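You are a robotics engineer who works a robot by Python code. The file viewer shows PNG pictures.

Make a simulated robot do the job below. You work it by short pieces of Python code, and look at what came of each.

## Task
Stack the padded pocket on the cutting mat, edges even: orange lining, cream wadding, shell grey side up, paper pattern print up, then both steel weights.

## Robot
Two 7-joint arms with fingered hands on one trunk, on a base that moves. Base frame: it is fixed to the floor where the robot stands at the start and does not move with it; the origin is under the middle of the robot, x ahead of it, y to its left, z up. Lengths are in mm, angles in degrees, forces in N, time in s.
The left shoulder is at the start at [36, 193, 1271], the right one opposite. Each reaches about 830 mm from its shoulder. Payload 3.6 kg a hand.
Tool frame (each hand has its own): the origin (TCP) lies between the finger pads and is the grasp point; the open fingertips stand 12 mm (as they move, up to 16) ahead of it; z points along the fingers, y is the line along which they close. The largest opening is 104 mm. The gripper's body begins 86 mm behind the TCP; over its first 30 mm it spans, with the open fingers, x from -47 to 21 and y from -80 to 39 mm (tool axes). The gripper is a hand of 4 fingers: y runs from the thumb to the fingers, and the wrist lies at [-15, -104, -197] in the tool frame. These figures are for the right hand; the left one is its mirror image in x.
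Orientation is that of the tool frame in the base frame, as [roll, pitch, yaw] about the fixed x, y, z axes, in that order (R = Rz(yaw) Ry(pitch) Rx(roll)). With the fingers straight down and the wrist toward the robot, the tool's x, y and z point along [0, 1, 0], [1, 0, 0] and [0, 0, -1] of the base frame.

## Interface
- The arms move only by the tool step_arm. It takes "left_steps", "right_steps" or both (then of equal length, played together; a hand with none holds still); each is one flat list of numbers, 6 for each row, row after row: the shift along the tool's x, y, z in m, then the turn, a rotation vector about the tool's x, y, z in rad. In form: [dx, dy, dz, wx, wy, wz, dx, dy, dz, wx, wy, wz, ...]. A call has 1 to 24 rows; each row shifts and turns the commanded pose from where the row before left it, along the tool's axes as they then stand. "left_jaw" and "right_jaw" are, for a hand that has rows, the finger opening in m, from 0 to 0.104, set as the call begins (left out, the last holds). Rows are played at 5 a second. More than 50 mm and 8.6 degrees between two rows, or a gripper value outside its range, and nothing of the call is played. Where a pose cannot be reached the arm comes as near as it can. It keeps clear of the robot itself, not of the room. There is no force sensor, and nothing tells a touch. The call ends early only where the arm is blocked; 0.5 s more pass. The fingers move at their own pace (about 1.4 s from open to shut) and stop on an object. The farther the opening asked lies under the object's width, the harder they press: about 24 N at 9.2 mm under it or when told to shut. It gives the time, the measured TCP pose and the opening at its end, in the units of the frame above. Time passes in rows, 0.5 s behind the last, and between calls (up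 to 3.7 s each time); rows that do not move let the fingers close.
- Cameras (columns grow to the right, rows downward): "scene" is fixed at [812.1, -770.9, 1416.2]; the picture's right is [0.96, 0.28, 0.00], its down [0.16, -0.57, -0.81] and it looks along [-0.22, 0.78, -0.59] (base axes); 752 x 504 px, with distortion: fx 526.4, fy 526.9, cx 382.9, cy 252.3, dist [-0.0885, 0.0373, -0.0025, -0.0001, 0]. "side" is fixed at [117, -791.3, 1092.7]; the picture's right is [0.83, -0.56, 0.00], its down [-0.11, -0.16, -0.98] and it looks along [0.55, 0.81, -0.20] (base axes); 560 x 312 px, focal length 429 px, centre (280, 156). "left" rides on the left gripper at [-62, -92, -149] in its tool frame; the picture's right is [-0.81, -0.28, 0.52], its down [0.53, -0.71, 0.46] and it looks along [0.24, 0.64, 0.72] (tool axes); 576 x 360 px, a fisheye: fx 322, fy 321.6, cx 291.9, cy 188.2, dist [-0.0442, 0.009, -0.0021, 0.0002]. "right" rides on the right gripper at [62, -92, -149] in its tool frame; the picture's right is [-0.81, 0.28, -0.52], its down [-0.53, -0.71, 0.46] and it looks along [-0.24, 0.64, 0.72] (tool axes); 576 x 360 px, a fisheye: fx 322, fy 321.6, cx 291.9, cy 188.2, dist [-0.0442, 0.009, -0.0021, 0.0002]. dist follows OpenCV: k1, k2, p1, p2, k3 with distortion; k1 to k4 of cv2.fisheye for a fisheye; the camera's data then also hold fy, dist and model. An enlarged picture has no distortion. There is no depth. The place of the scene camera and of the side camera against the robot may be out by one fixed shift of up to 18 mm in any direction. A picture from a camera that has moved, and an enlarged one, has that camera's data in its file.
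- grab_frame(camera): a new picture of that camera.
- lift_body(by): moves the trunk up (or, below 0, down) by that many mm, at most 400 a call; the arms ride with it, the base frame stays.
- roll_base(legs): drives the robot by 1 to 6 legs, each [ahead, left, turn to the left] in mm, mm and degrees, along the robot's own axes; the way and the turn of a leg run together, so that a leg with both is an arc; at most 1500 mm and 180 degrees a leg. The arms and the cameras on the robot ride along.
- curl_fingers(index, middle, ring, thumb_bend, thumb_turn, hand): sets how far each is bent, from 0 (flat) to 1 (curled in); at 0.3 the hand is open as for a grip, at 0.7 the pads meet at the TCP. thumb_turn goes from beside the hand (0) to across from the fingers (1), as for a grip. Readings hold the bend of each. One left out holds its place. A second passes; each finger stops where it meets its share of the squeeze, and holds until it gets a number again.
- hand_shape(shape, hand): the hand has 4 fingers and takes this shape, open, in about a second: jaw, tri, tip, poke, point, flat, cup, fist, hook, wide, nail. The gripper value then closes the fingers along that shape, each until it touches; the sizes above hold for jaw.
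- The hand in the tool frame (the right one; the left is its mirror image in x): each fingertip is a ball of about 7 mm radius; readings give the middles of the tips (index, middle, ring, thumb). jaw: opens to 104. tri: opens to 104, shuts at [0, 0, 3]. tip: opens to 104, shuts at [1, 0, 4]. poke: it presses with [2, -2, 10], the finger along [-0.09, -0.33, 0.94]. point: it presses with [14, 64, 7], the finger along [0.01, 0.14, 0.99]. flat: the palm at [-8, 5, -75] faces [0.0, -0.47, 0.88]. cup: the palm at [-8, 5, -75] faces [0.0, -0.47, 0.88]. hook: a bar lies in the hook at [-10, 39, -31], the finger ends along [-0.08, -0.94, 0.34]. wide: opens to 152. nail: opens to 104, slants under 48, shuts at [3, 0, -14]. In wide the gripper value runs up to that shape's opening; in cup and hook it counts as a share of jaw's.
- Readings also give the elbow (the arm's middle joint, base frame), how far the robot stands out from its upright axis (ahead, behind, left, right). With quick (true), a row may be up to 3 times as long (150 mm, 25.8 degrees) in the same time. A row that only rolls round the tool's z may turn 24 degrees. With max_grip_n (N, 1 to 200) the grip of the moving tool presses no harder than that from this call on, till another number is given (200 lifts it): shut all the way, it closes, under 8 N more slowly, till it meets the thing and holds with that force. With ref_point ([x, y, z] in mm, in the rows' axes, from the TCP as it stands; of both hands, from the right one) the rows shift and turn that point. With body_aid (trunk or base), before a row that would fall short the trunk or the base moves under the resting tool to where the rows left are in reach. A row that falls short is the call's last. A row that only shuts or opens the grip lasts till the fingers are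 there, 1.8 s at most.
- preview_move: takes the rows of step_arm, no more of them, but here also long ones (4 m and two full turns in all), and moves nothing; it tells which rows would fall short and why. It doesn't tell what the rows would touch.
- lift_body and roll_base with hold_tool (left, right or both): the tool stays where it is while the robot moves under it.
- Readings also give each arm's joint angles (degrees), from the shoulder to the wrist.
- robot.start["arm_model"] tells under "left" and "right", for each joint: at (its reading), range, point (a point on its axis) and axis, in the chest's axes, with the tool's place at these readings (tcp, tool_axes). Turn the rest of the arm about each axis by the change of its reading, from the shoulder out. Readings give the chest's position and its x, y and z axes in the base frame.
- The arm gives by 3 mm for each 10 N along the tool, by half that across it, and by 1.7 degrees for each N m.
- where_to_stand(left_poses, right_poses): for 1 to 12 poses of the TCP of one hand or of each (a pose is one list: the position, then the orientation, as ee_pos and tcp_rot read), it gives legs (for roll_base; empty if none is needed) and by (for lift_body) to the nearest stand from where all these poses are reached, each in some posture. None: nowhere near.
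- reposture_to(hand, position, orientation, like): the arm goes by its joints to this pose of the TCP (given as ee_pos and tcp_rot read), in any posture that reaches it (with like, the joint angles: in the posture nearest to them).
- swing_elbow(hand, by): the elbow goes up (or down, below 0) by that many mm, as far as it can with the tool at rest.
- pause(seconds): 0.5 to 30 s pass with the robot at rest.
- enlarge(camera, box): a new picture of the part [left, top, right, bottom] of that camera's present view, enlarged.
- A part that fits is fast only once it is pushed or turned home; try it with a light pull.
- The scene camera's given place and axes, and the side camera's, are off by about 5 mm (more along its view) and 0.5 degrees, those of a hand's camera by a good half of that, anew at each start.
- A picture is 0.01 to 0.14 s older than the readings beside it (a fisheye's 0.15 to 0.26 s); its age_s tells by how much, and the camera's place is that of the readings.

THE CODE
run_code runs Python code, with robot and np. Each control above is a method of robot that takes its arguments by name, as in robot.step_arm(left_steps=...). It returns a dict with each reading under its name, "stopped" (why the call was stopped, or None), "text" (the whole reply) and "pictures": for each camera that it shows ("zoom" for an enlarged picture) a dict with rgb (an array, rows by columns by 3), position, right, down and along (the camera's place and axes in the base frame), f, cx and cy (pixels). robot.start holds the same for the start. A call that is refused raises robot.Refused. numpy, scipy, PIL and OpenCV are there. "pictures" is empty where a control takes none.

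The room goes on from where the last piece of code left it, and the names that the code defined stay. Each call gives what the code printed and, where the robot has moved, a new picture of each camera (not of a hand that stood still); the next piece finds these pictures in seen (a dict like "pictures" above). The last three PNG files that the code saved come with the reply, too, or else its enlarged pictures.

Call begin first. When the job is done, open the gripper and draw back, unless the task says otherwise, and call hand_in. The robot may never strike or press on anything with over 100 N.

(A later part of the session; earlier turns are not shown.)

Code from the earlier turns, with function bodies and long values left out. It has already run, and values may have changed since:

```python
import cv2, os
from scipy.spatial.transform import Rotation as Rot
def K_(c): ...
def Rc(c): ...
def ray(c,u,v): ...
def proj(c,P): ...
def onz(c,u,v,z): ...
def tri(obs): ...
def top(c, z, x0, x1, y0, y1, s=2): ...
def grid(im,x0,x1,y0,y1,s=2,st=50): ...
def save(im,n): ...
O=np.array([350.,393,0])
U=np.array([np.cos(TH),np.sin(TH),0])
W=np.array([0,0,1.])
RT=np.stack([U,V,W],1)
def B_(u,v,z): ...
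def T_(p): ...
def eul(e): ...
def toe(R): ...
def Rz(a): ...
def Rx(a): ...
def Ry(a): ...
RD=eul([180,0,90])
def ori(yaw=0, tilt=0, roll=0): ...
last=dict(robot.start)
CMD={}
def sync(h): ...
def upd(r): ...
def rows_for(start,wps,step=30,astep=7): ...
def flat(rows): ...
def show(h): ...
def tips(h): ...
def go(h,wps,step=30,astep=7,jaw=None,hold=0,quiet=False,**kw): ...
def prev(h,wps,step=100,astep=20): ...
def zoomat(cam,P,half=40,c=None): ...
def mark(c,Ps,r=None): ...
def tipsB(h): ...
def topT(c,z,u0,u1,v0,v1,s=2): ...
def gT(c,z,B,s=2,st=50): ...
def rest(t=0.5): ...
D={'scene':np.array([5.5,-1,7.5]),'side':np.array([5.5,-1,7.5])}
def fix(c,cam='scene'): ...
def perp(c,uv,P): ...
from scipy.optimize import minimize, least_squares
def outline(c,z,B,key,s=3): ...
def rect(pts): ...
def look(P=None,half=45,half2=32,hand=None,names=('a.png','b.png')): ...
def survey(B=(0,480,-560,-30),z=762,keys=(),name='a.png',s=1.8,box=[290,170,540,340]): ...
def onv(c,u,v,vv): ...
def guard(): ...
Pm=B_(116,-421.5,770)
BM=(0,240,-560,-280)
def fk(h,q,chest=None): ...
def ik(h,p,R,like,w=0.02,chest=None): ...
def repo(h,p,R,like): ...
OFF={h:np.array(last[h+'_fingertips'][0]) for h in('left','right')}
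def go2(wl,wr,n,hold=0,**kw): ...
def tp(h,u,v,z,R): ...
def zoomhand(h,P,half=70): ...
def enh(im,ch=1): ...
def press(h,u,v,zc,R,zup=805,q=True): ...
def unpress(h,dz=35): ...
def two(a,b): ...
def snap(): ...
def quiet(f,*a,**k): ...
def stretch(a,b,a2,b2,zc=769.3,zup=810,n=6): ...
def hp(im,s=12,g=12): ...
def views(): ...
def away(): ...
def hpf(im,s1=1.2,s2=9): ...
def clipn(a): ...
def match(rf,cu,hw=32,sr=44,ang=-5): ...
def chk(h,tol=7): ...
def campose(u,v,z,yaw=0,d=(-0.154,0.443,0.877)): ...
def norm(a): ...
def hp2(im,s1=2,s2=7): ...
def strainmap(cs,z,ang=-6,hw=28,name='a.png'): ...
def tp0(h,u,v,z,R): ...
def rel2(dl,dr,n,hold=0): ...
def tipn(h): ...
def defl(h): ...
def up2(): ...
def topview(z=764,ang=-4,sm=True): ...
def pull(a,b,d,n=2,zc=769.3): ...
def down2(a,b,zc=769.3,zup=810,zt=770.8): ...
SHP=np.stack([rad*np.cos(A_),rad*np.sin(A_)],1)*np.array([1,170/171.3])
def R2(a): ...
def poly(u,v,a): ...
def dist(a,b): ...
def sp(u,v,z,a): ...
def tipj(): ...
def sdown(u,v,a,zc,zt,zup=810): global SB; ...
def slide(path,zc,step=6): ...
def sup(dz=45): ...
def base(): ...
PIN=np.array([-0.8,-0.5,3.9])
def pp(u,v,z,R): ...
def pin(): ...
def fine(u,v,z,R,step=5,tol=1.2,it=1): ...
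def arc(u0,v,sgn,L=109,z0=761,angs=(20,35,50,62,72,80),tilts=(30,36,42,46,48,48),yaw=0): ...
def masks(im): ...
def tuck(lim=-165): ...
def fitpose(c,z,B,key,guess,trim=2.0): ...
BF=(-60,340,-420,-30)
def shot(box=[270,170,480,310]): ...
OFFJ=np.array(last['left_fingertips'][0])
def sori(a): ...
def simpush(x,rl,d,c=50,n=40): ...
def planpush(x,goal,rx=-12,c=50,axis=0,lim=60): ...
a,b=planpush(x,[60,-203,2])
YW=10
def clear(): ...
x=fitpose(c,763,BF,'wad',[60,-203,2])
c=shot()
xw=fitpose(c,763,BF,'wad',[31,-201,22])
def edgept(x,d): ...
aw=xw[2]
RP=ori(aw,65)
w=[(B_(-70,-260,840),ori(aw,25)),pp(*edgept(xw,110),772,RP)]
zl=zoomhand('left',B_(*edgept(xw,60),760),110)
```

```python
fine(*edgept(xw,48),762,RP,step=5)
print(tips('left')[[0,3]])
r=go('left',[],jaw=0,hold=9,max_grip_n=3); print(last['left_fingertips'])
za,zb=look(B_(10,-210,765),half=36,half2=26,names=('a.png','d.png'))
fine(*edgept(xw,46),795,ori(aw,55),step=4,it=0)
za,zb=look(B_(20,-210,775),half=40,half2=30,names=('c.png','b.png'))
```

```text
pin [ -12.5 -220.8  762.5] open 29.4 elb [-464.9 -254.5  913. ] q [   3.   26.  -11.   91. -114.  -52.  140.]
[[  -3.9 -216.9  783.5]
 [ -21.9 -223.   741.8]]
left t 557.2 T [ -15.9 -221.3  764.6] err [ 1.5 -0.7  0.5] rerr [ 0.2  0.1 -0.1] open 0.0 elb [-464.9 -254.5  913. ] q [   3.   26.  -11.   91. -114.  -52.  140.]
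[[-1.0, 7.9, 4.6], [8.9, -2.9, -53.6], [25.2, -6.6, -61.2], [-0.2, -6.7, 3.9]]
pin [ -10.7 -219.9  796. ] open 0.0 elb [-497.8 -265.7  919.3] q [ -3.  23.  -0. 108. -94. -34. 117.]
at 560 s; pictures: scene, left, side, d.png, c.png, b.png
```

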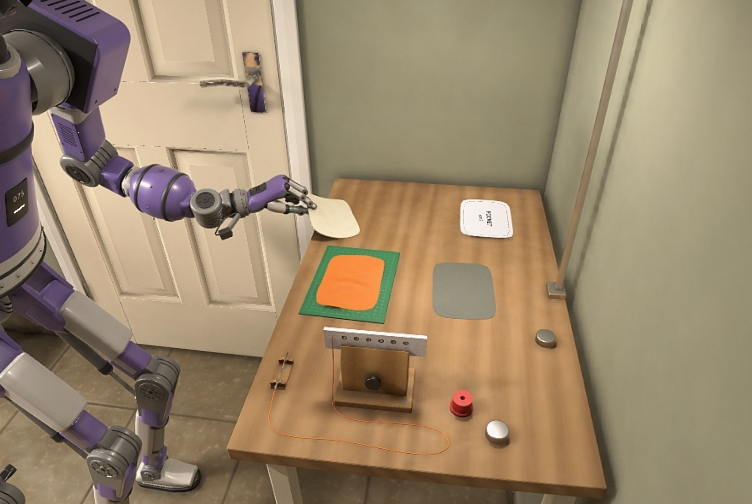

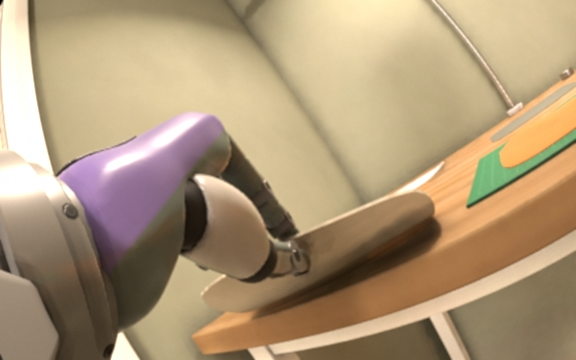

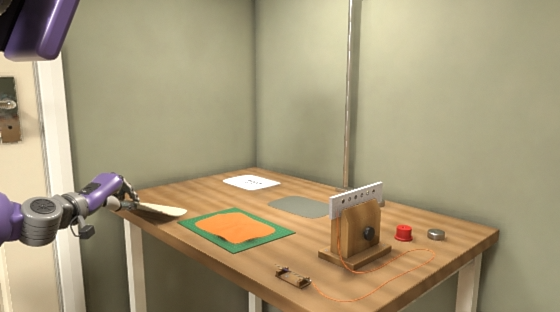

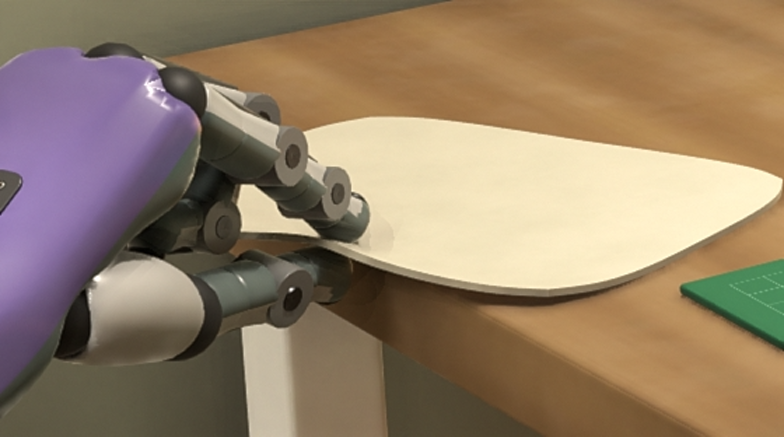

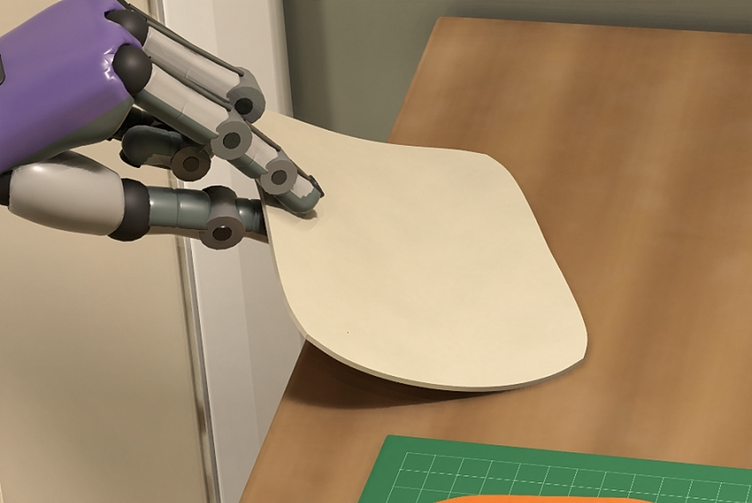

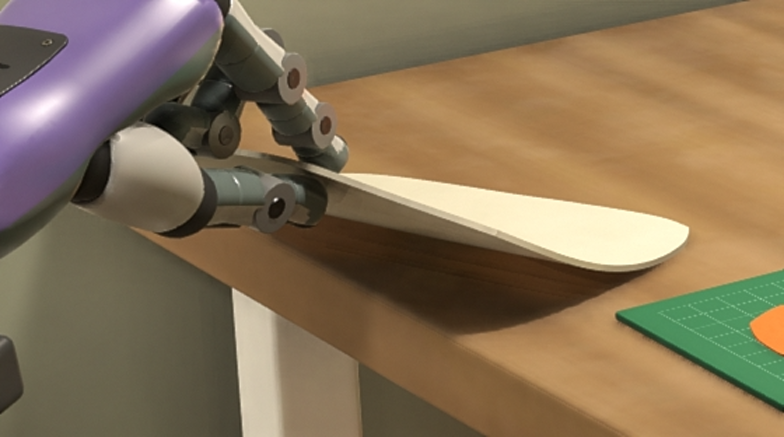

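```python
def matshot(h=42): return fix(zoomat('scene',Pm-D['scene'],h))
cl=matshot(); LINO=outline(cl,765,BM,'lin'); xl=fitpose(cl,765,BM,'lin',[116,-422,-1.2])
w=[pp(-5,-218,850,ori(aw,45)),pp(10,-230,890,ori(aw-5,38)),pp(90,-422,892,ori(-1.2,35))]
prev('left',w)
for x in w: r=go('left',[x],step=12,astep=3); guard(); assert chk('left')
rest(1)
za,zb=look(B_(120,-422,820),half=62,half2=46)
```

```text
lin pose [ 116.8 -421.1   -2.7] inliers 0.55
every row is in reach
left fingertips at the last pose, as now bent (base frame): [[515.0, -9.0, 896.0], [472.0, -4.0, 938.0], [463.0, 10.0, 943.0], [502.0, -9.0, 889.0]]
left t 560.9 T [  -6.8 -218.7  853.7] err [ 0.8 -0.6  0.6] rerr [0.1 0.  0.1] open 0.0 elb [-493.9 -224.2  938.1] q [ -4.  31.   3. 125. -47. -38.  77.]
left t 562.3 T [   8.9 -230.4  894.9] err [ 1.  -0.5  1.5] rerr [-0.1  0.1  0.2] open 0.0 elb [-456.3 -162.6  976.9] q [ -1.  46.   4. 133. -23. -49.  68.]
left t 566.6 T [  89.  -422.2  896. ] err [ 0.9 -1.   0.5] rerr [ 0.3 -0.2  0.1] open 0.0 elb [-318.9 -218.3  923.7] q [ 34.  35. -29. 126. -14. -57.  50.]
at 568 s; pictures: scene, left, side, a.png, b.png
```

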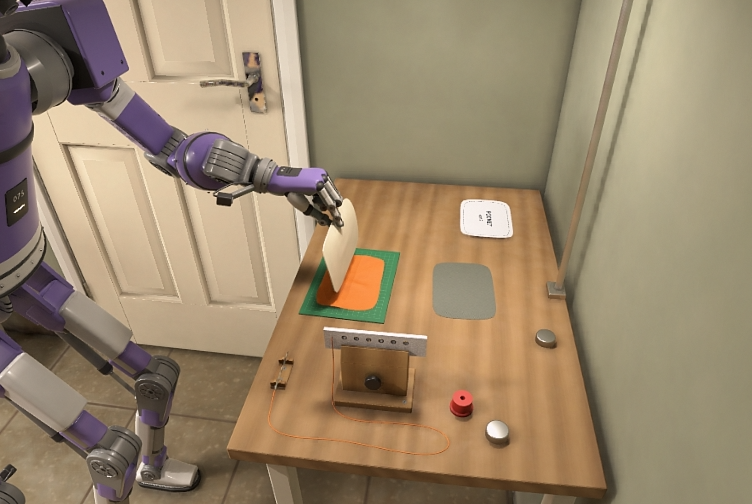

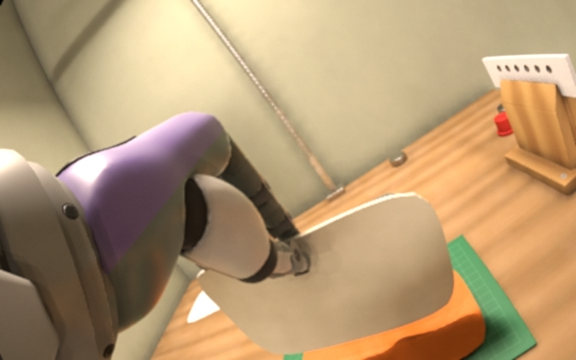

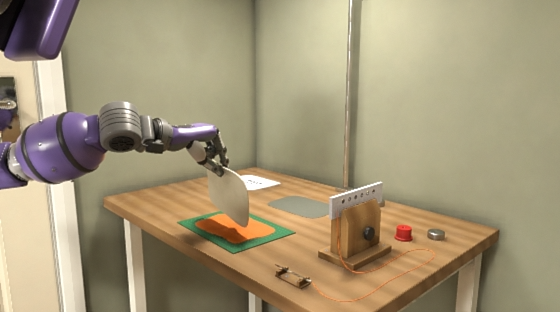

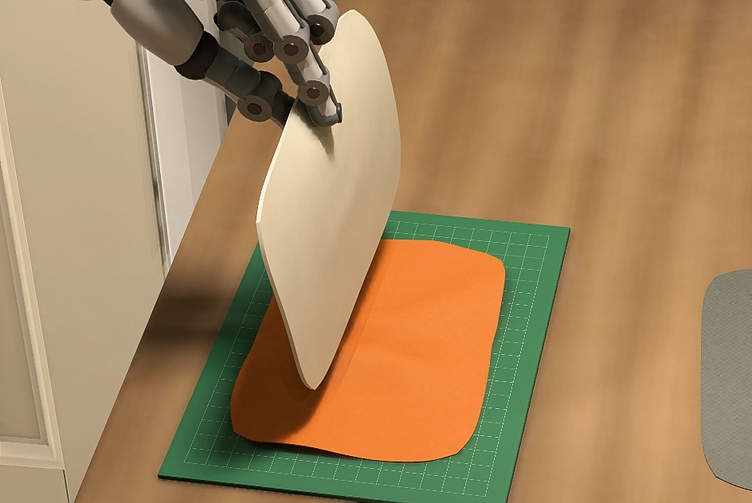

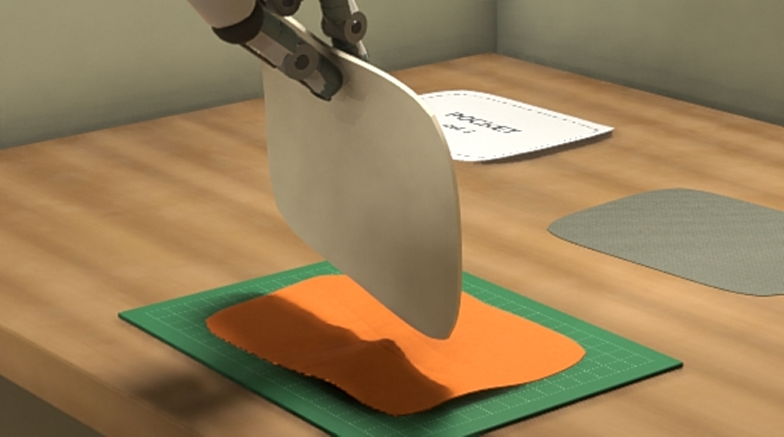

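```python
print(T_(tri([(za,259,222),(zb,432/1.4,115/1.4)])[0]),T_(tri([(za,313,388),(zb,449/1.4,338/1.4)])[0]))
lc=robot.grab_frame(camera='left')['pictures']['left']
SD=SHP[np.argsort(np.arctan2(SHP[:,1],SHP[:,0]))]; SD=np.concatenate([SD+(np.roll(SD,-1,0)-SD)*k/4 for k in range(4)])
def sheet3(x):
    R=Rot.from_euler('ZYZ',x[3:6],degrees=True).as_matrix()  # yaw, pitch (down), spin in plane
    P=np.c_[SD,np.zeros(len(SD))]@R.T+x[:3]; return O+P@RT.T
def fit3(obs,x0):
    def f(x):
        P=sheet3(x); r=[]
        for c,pts in obs:
            uv=proj(c,P); sc=np.linalg.norm(P.mean(0)-c['position'])/c['f']
            r+=[sc*np.min(np.linalg.norm(uv-np.array(p),axis=1)) for p in pts]
        return np.array(r)
    s=least_squares(f,x0,diff_step=None,x_scale=1,jac='3-point',loss='soft_l1'); print(s.x,np.round(s.fun,1)); return s.x
obs=[(za,[(259,222),(272,160),(280,300),(300,368),(313,388),(350,311),(385,222),(400,150),(390,70),(372,28),(350,11)]),
     (zb,[(a/1.4,b/1.4) for a,b in [(432,115),(400,80),(452,170),(460,250),(449,338),(400,312),(320,260),(280,227),(269,180),(265,90)]]),
     (lc,[(415,196),(380,201),(438,225),(452,280),(445,305),(400,326),(330,344),(280,353),(240,330),(205,288)])]
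x3=fit3(obs,[105,-422,845,-5,70,0])
P=sheet3(x3); im=za['rgb'].copy()
for p in proj(za,P)[::4]: cv2.circle(im,(int(p[0]),int(p[1])),1,(255,0,0),-1)
save(im,'a.png'); R=Rot.from_euler('ZYZ',x3[3:6],degrees=True).as_matrix(); print('pin in sheet',R.T@(pin()-x3[:3]))
for cx,cy in [(-53.5,75.7),(-53.5,-75.7),(53.5,-75.7),(53.5,75.7)]: print(R@[cx,cy,0]+x3[:3])
```

```text
[  83.4 -500.1  890.1] [  99.3 -488.1  787.6]
[ 101.1 -417.4  848.    -7.3   83.     9.5] [3.7 6.1 0.5 0.8 1.  2.  1.  0.3 3.3 0.4 1.5 0.2 0.7 2.5 4.2 2.5 2.  2.9
 4.6 0.3 2.4 3.9 3.7 4.3 2.7 0.5 0.1 1.  0.2 0.3 1.3]
pin in sheet [-45.6   0.7  -4.1]
[ 101.5 -351.   912.8]
[  85.7 -499.6  888.1]
[ 100.6 -483.8  783.3]
[ 116.5 -335.2  808. ]
at 568 s; pictures: a.png
```

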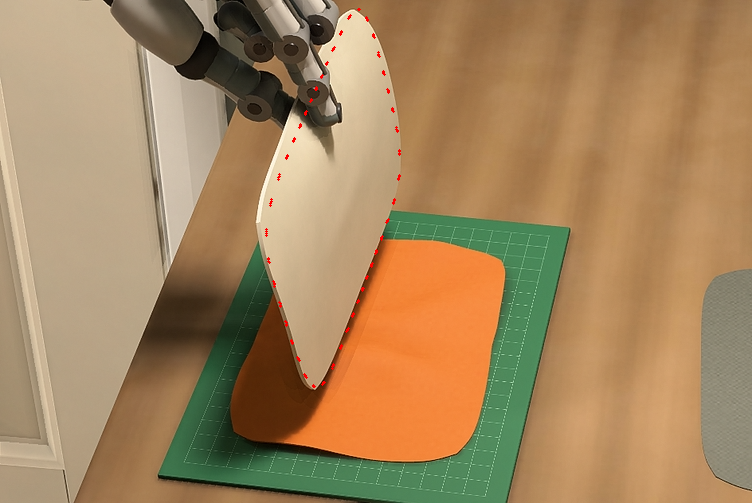

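```python
def oriT(yaw,tilt,rollu=0): return RT@Rz(yaw)@Rx(rollu)@RD@Rx(-tilt)
R1=oriT(3,45,-8)
fine(152,-424,888,R1,step=8)
rest(1)
za,zb=look(B_(140,-422,815),half=56,half2=42)
lc=robot.grab_frame(camera='left')['pictures']['left']
```

```text
pin [ 151.6 -423.   888. ] open 0.0 elb [-312.6 -272.4  895.8] q [ 35.  24. -24. 111. -29. -41.  60.]
at 571 s; pictures: scene, left, side, a.png, b.png
```

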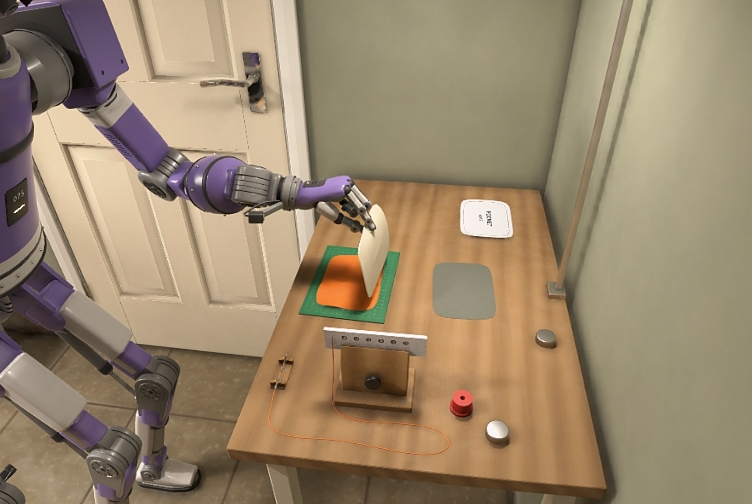

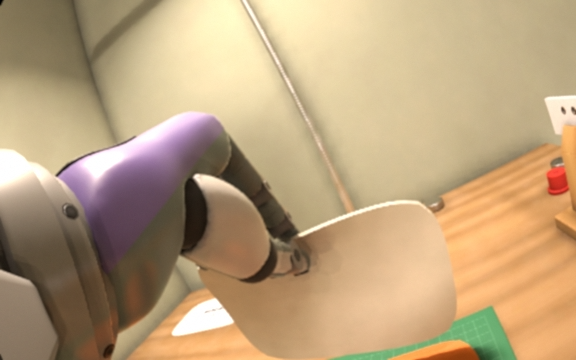

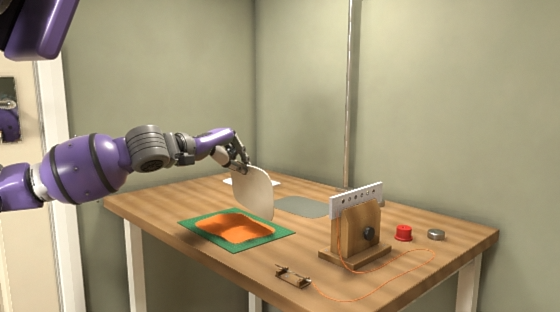

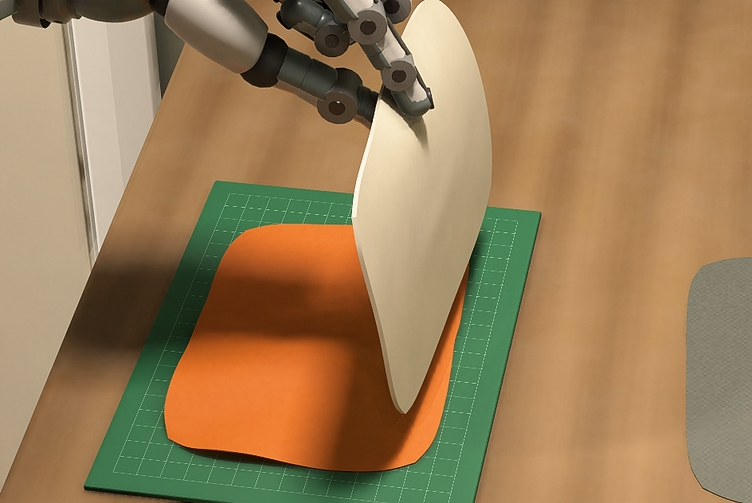

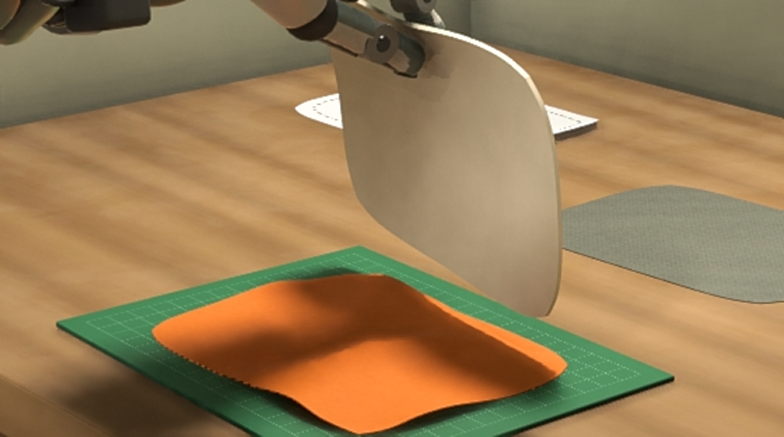

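```python
print(T_(tri([(za,354,218),(zb,532/1.4,84/1.4)])[0]),T_(tri([(za,403,412),(zb,549/1.4,314/1.4)])[0]))
obs=[(za,[(354,218),(366,150),(370,300),(390,385),(403,412),(440,330),(478,235),(492,160),(482,70),(460,25),(432,0)]),
     (zb,[(a/1.4,b/1.4) for a,b in [(532,84),(490,46),(553,140),(562,230),(549,314),(500,295),(420,248),(372,218),(348,170),(337,80)]]),
     (lc,[(420,203),(380,205),(442,232),(456,295),(450,322),(410,343),(350,355),(280,357),(240,330),(205,285)])]
x3=fit3(obs,[165,-418,845,-5,80,8])
R=Rot.from_euler('ZYZ',x3[3:6],degrees=True).as_matrix(); print('pin in sheet',R.T@(pin()-x3[:3]))
for cx,cy in [(-53.5,75.7),(-53.5,-75.7),(53.5,-75.7),(53.5,75.7)]: print(R@[cx,cy,0]+x3[:3])
print(last['left_fingertips'],RT.T@eul(last['left_tcp_rot']))
```

```text
[ 145.9 -502.5  889.3] [ 162.  -495.   788.1]
[ 163.3 -420.4  845.2   -7.3   80.     6.3] [1.  3.1 0.4 2.1 2.9 2.8 0.2 0.8 3.8 0.5 1.1 3.3 1.3 5.5 5.1 2.1 1.  0.8
 2.3 0.2 2.6 0.8 0.8 2.7 1.3 1.9 0.3 1.2 0.3 1.1 1. ]
pin in sheet [-44.    0.8  -3.7]
[ 161.5 -350.2  905.8]
[ 145.3 -499.9  889.5]
[ 165.1 -490.6  784.7]
[ 181.3 -341.   801. ]
[[-1.0, 7.9, 4.6], [8.9, -2.9, -53.6], [25.2, -6.6, -61.2], [0.4, -7.6, 4.2]] [[-0.   0.7  0.7]
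 [ 1.   0.1 -0.1]
 [-0.1  0.7 -0.7]]
at 571 s; pictures: none, as the robot has not moved
```

```python
def layarc(u0,z0,pts,R): return [pp(u0-L*np.sin(np.radians(a)),v,z0+L*np.cos(np.radians(a)),R) for a,L,v in pts]
B0c=pin()-T_(CMD['left'][0]+CMD['left'][1]@PIN); print(B0c)
r=go('left',[pp(162,-430,886,R1)],step=4,hold=2,quiet=True)
r=go('left',layarc(178,767,[(9,106,-430),(20,104,-428.5),(35,103.5,-426.5),(50,103,-424.5)],R1),step=4,hold=2); print(pin())
za,zb=look(B_(125,-422,790),half=50,half2=38)
save(gT(za,767,BM,3),'c.png')
```

```text
[-0.3  1.  -0.2]
left t 578.3 T [  96.2 -422.3  834.7] err [-0.4  1.1 -1.5] rerr [ 0.6 -0.1  0.2] open 0.0 elb [-380.2 -289.2  886.9] q [ 22.  20. -21. 112. -42. -33.  67.]
[  98.6 -423.4  831.7]
at 578 s; pictures: scene, left, side, a.png, b.png, c.png
```

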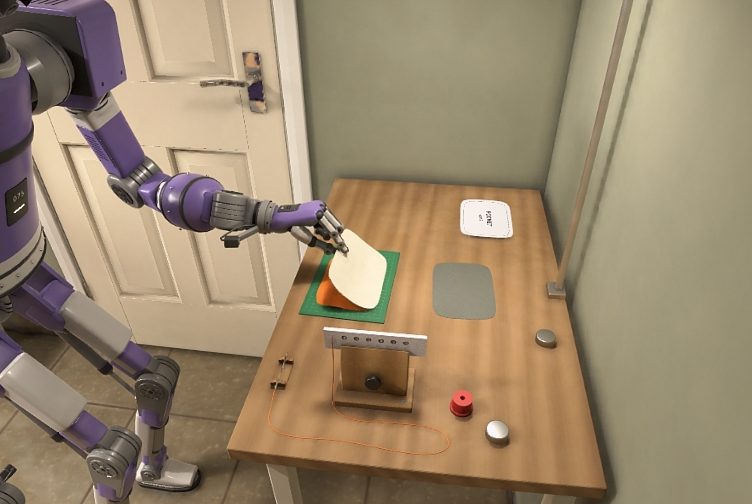

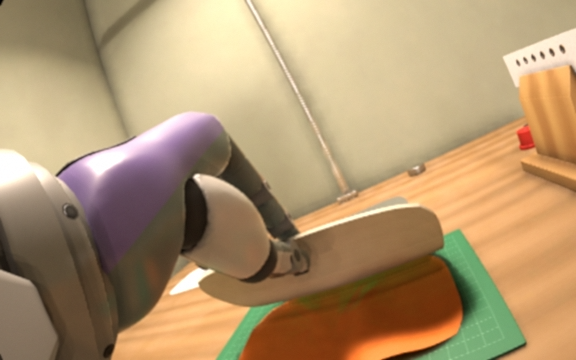

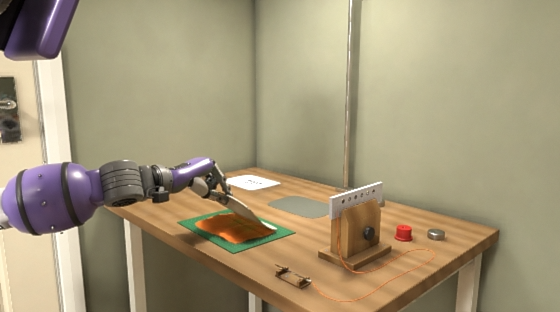

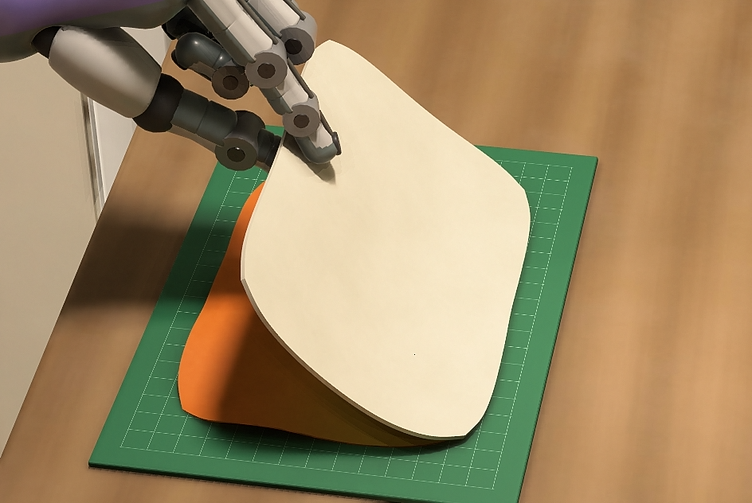

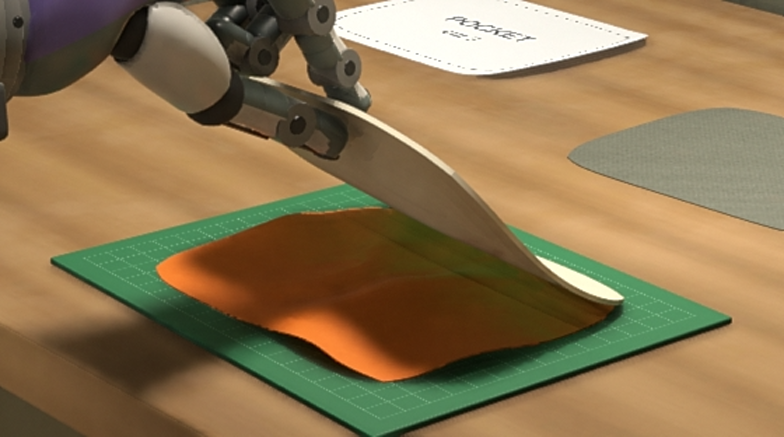

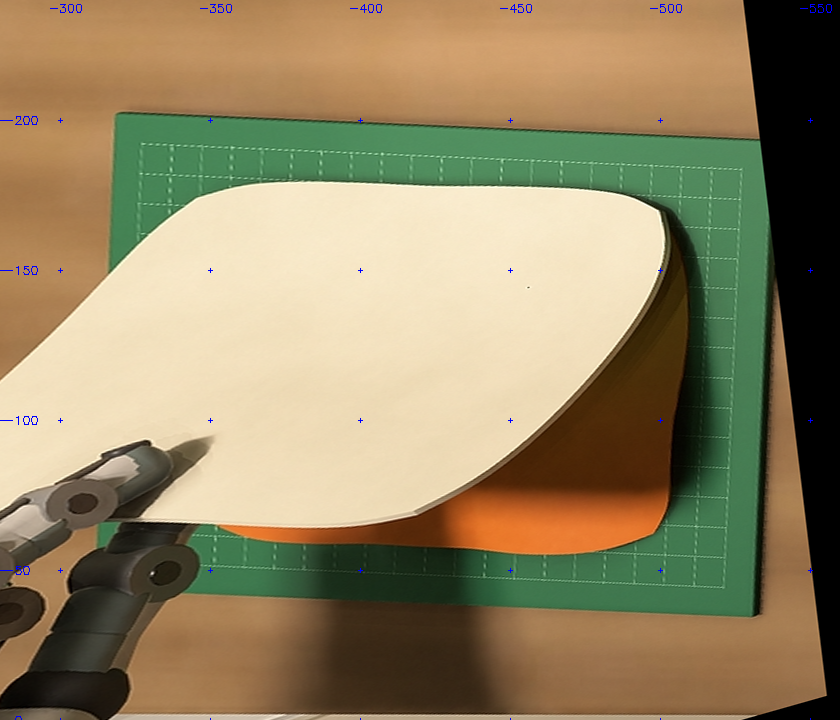

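```python
R2_=oriT(2,45,-5)
r=go('left',layarc(177,767,[(62,103,-423.5),(72,103,-423)],R1)+layarc(177,767,[(79.5,103,-422.5)],R2_),step=4,astep=1.5,hold=2); print(pin(),tips('left')[3])
za,zb=look(B_(116,-422,772),half=42,half2=32)
def over(c,z,name='c.png',s=4,B=(30,205,-530,-315),ref=None):
    im=gT(c,z,B,s)
    for p in (LINO if ref is None else ref)[::9]: cv2.circle(im,(int((B[3]-p[1])*s),int((B[1]-p[0])*s)),1,(255,0,0),-1)
    save(im,name)
over(za,768.5)
```

```text
left t 581.9 T [  72.  -420.   787.8] err [-1.3  1.5 -1. ] rerr [ 0.2 -0.1 -0.1] open 0.0 elb [-413.  -310.   881.7] q [ 15.  16. -18. 106. -57. -24.  75.]
[  74.4 -421.   784.8] [  69.6 -420.4  779.5]
at 582 s; pictures: scene, left, side, a.png, b.png, c.png
```

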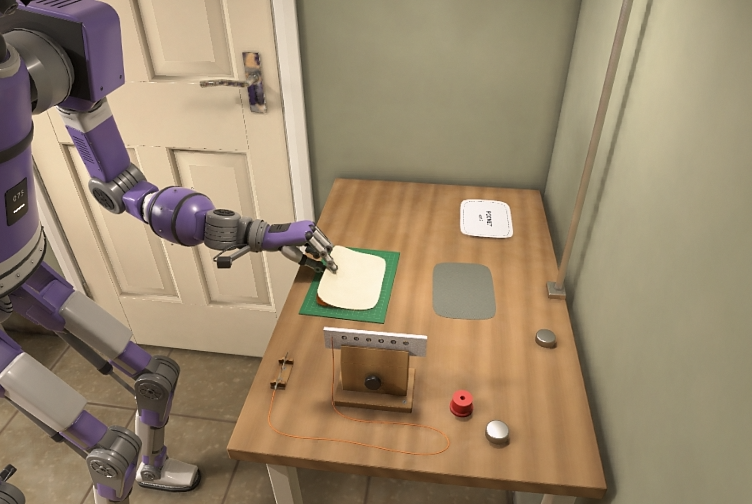

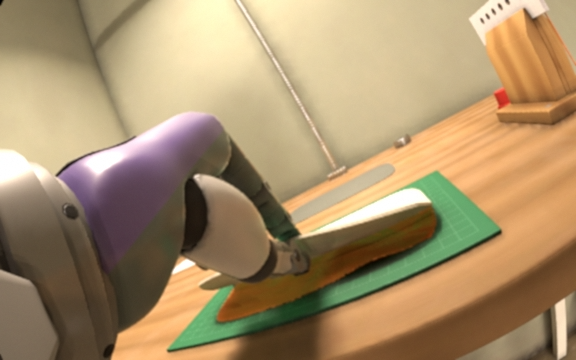

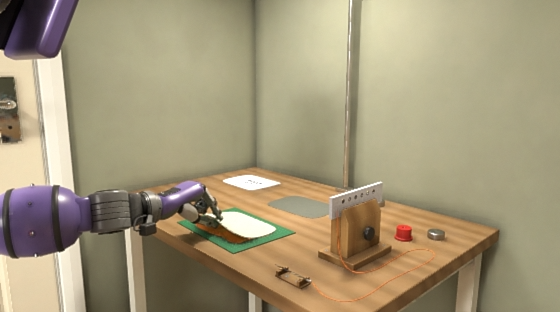

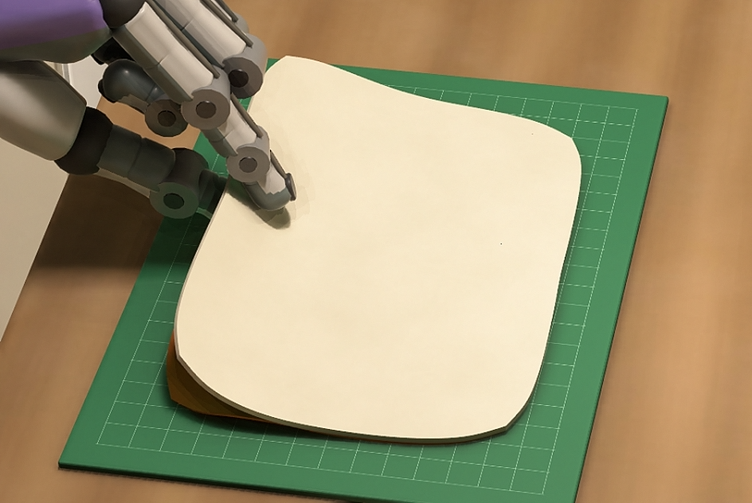

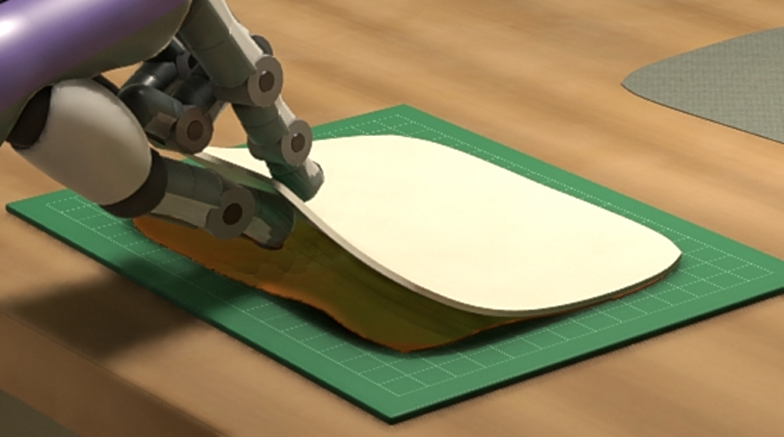

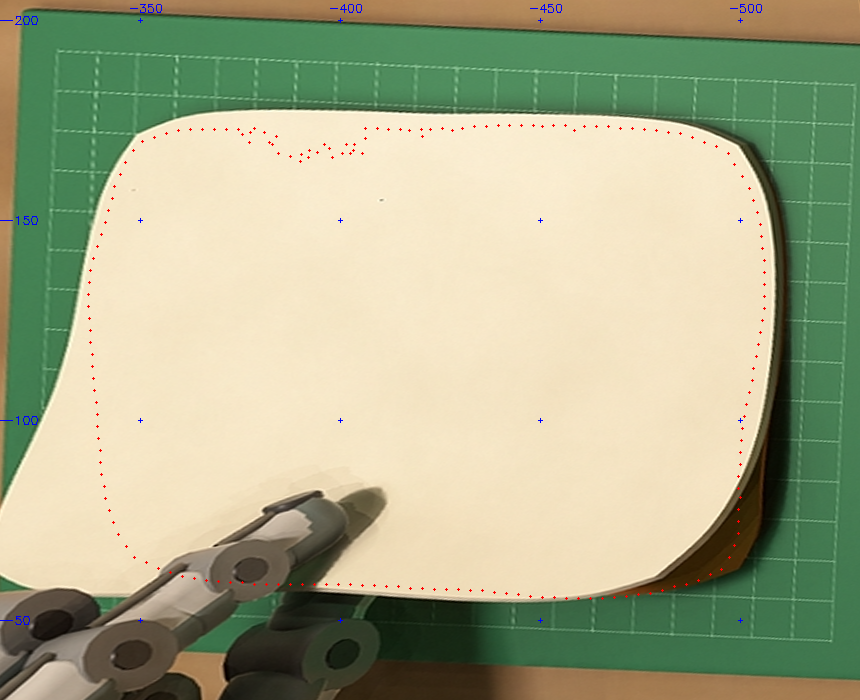

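```python
RR=ori(45,15); print(last['right_shape'],last['right_fingertips'][0],OFF['right'])
q0=np.array(last['right_joint angles']); p,_=tp0('right',-120,-720,860,RR)
q1,e=ik('right',p,RR,[-10,15,-10,125,20,-50,-20]);print(q1,e)
for s in np.linspace(0,1,7):
    p_,R,pts=fk('right',q0+(q1-q0)*s); print(T_(p_),T_(pts[3]),T_(pts[5]),RT.T@R[:,2])
q2,e=ik('right',*tp0('right',140,-450,774,RR),[20,15,-10,90,20,-50,-20]);print(q2,e,T_(fk('right',q2)[2][[3,5]]))
```

```text
poke [2.5, 0.7, 3.0] [1.4 0.2 2.7]
[  1.9  29.2   7.4 142.   56.5 -66.2 -25.7] 12.362325693633542
[-579.6 -930.4  516.9] [-477.6 -852.8  895.5] [-385.9 -903.9  625.7] [-1.  -0.1 -0. ]
[-465.9 -920.8  500.4] [-476.5 -866.   899.2] [-313.8 -912.7  664.3] [-0.9 -0.1 -0.3]
[-349.8 -903.3  518.6] [-475.2 -879.   903.3] [-253.7 -914.4  720.3] [-0.8 -0.  -0.6]
[-244.7 -875.   570.9] [-473.7 -891.8  908. ] [-210.1 -908.1  789.4] [-0.6 -0.  -0.8]
[-163.6 -834.5  651.6] [-471.9 -904.4  913.2] [-186.4 -894.1  866. ] [-0.3  0.  -0.9]
[-117.6 -782.9  751. ] [-469.9 -916.7  918.8] [-184.7 -873.8  944.1] [-0.1  0.1 -1. ]
[-113.3 -724.4  856.6] [-467.7 -928.8  925. ] [-205.  -849.7 1017.6] [ 0.2  0.2 -1. ]
[ 54.2 -12.4 -22.8  68.9  19.9 -50.  -25.2] 0.008232053137866839 [[-216.9 -695.2  925.7]
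 [  43.5 -569.6  940.1]]
at 582 s; pictures: none, as the robot has not moved
```

```python
p,_=tp0('right',-85,-760,835,RR)
q1,e=ik('right',p,RR,[0,20,0,130,40,-55,-20]);print(q1,e)
pa=np.array([T_(fk('right',q0+(q1-q0)*s)[0]) for s in np.linspace(0,1,11)]);print(pa[:,0].max()); assert e<1 and pa[:,0].max()<-70
pl=pin()
r=repo('right',p,RR,q1); QR_UP=np.array(last['right_joint angles'])
w=[tp0('right',-20,-650,900,RR),tp0('right',110,-500,860,RR),tp0('right',142,-462,815,RR)]
prev('right',w)
r=go('right',w,step=20); assert chk('right'); print(pl,pin())
za,zb=look(B_(116,-422,772),half=42,half2=32)
```

```text
[  3.6  34.2   8.6 134.1  60.4 -61.  -29.2] 0.006730182457447564
-84.64048682456547
right t 584.8 T [ -85.6 -761.7  837.2] err [0. 0. 0.] rerr [0. 0. 0.] open 0.0 elb [-456.9 -961.6  940.9] q [  3.  36.   8. 134.  61. -60. -28.]
every row is in reach
right fingertips at the last pose, as now bent (base frame): [[565.0, -39.0, 816.0], [564.0, -60.0, 863.0], [574.0, -73.0, 870.0], [553.0, -49.0, 858.0]]
right t 589.9 T [ 142.7 -464.6  819.6] err [ 0.3 -1.   2. ] rerr [-0.1 -0.1  0.1] open 0.0 elb [-167.3 -777.6  953.4] q [ 66.   5. -48.  77.  31. -49.   1.]
[  74.4 -421.   784.8] [  74.5 -421.   785. ]
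at 590 s; pictures: scene, right, side, a.png, b.png
```

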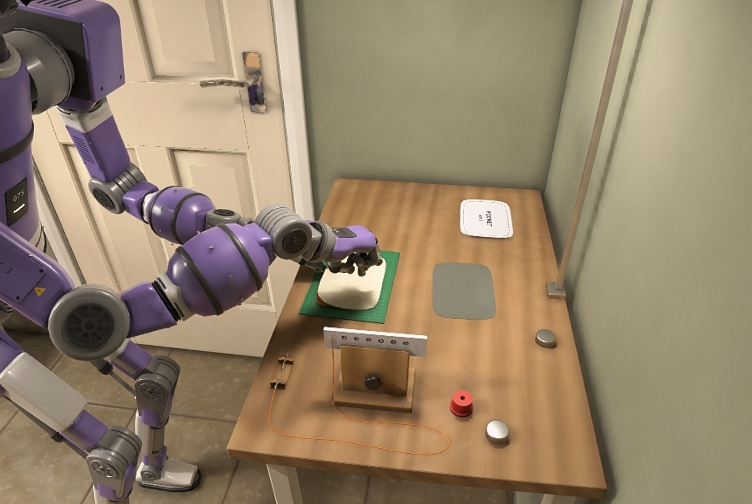

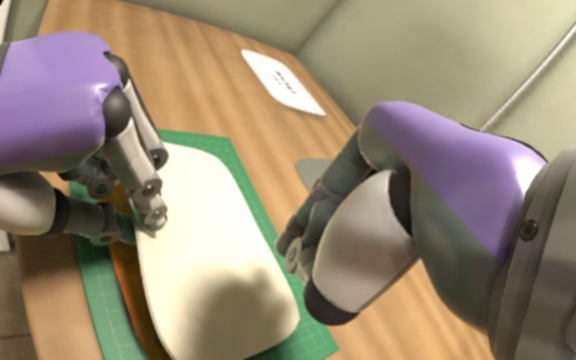

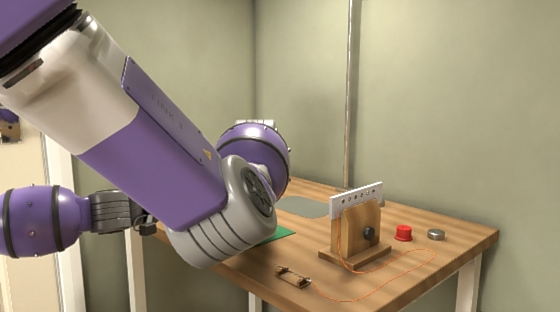

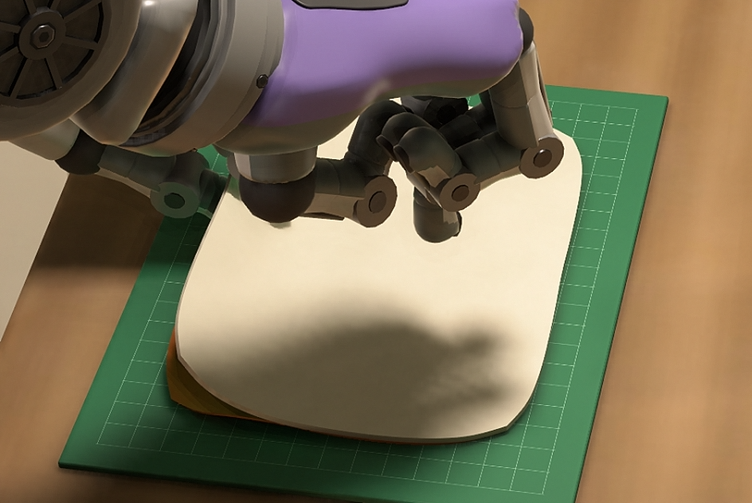

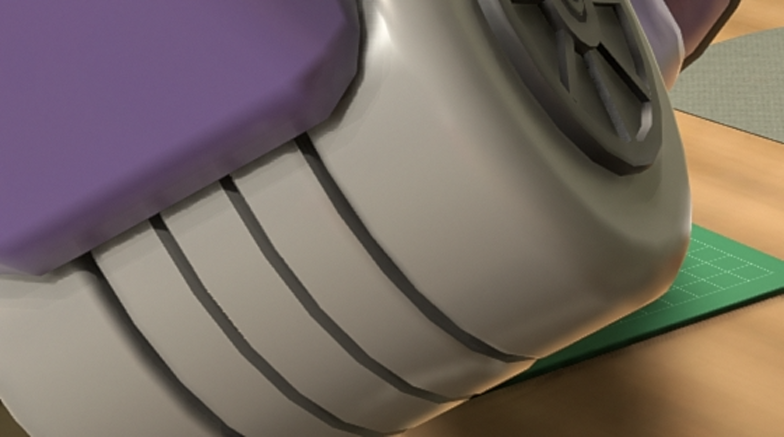

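```python
def hold(u,v,zc,R=None):
    R=RR if R is None else R
    go('right',[tp0('right',u,v,zc+30,R)],step=15,quiet=True); assert chk('right')
    go('right',[tp0('right',u,v,zc+9,R)],step=5,quiet=True)
    d=np.array([u,v,zc])-tipn('right'); print('hover',tipn('right'))
    go('right',[(CMD['right'][0]+RT@np.r_[0,0,d[2]],R)],step=1.5,hold=2,quiet=True); print('hold',tipn('right'),defl('right'))
hold(150,-440,771.5)
za=matshot(); save(za['rgb'],'a.png')
p,R=CMD['left']
r=go('left',[(p+W*3,R)],jaw=13,hold=4); print(tips('left')[[0,3]])
r=go('left',[(p+W*1-U*14,R),(p-U*32,R),(p-U*60+W*10,R)],step=3); print(tips('left')[[0,3]])
zb=matshot(); save(zb['rgb'],'b.png')
zr=zoomhand('right',B_(100,-422,768),130); save(zr['rgb'],'c.png')
```

```text
hover [ 150.8 -440.7  780.9]
hold [ 149.5 -439.5  772.7] [1.1 0.5 0.3]
left t 595.1 T [  70.9 -419.9  791.8] err [-2.4  1.6  0. ] rerr [ 0.2 -0.1 -0.1] open 14.4 elb [-412.1 -302.1  882.1] q [ 15.  16. -18. 107. -56. -24.  74.]
[[  83.2 -420.   798.6]
 [  61.8 -421.5  779.1]]
left t 600.0 T [  12.  -422.6  799.5] err [-1.3 -1.   0.7] rerr [ 0.2 -0.1 -0.1] open 14.4 elb [-474.1 -310.5  894.7] q [  4.  16. -15. 117. -61. -23.  75.]
[[  24.3 -422.6  806.3]
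 [   2.9 -424.1  786.8]]
at 600 s; pictures: scene, right, left, side, a.png, b.png, c.png
```

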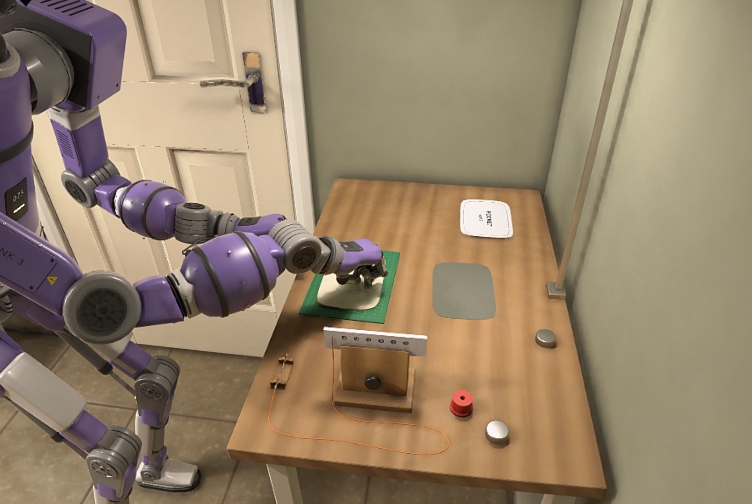

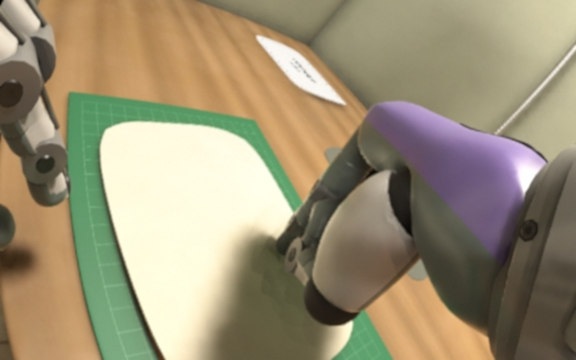

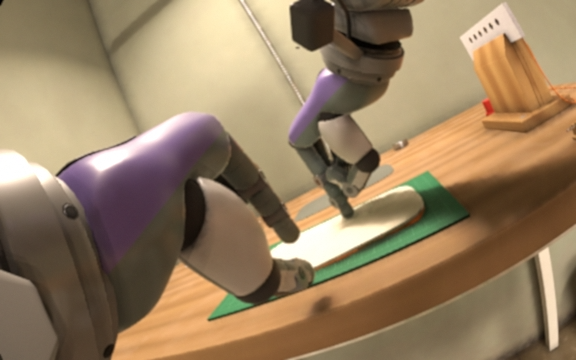

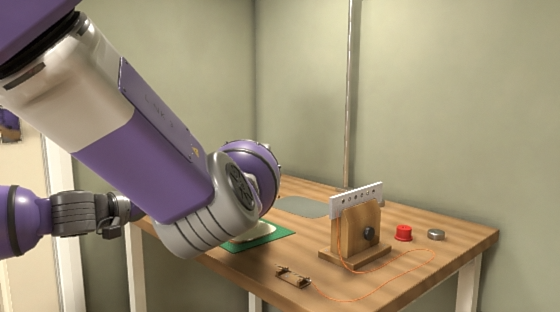

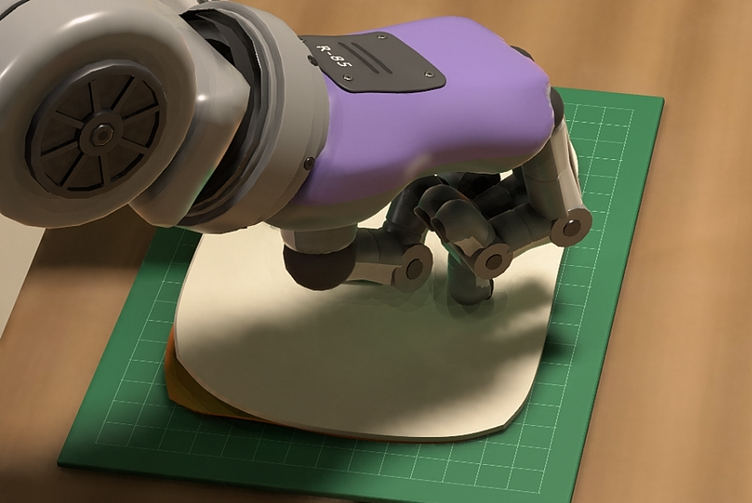

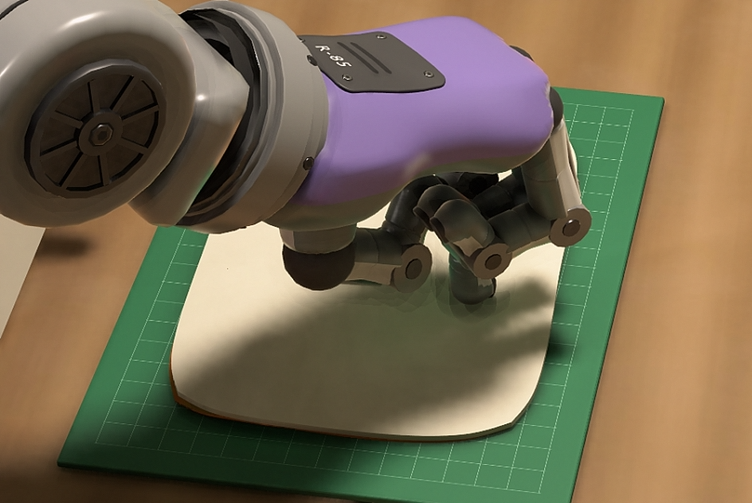

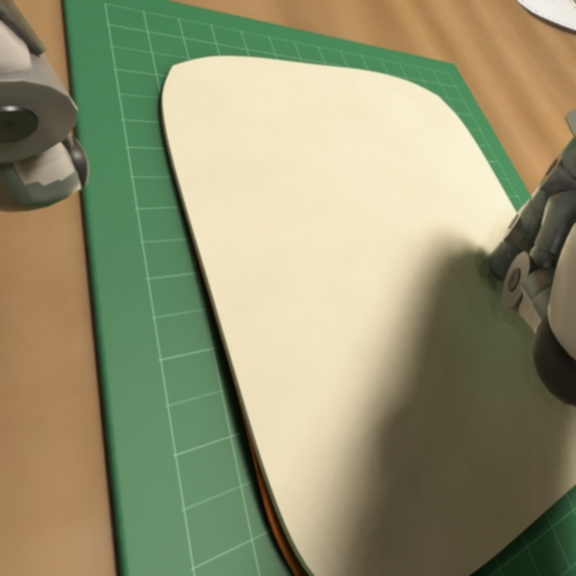

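```python
def rup():
    p,R=CMD['right']; go('right',[(p+W*8,R)],step=2,quiet=True); go('right',[(p+W*45,R)],step=10,quiet=True)
def rpark():
    go('right',[tp0('right',60,-560,890,RR),tp0('right',-60,-720,900,RR)],step=25,quiet=True); chk('right')
rup(); rpark()
def camtop(u=112,v=-420,z=1010):
    go('left',[campose(u,v,z,-10)],step=20,astep=6,hold=2,quiet=True); chk('left'); guard(); rest(0.5)
    return zoomhand('left',B_(116,-422,766),135)
r=go('left',[(B_(30,-400,850),ori(0,20))],step=15,quiet=True)
zt_=camtop(); save(gT(zt_,767,(30,205,-530,-315),4),'a.png')
za,zb=views(); over(za,768.5); save(snap(),'b.png'); show('left')
```

```text
left t 610.8 T [ 145.5 -336.5  847. ] err [ 0.3  0.4 -0.2] rerr [ 0.1 -0.2  0.1] open 14.4 elb [-137.5 -270.  1021.9] q [ 79.  25. -37.  68.  34. -95.   7.]
at 611 s; pictures: scene, right, left, side, a.png, c.png, b.png
```

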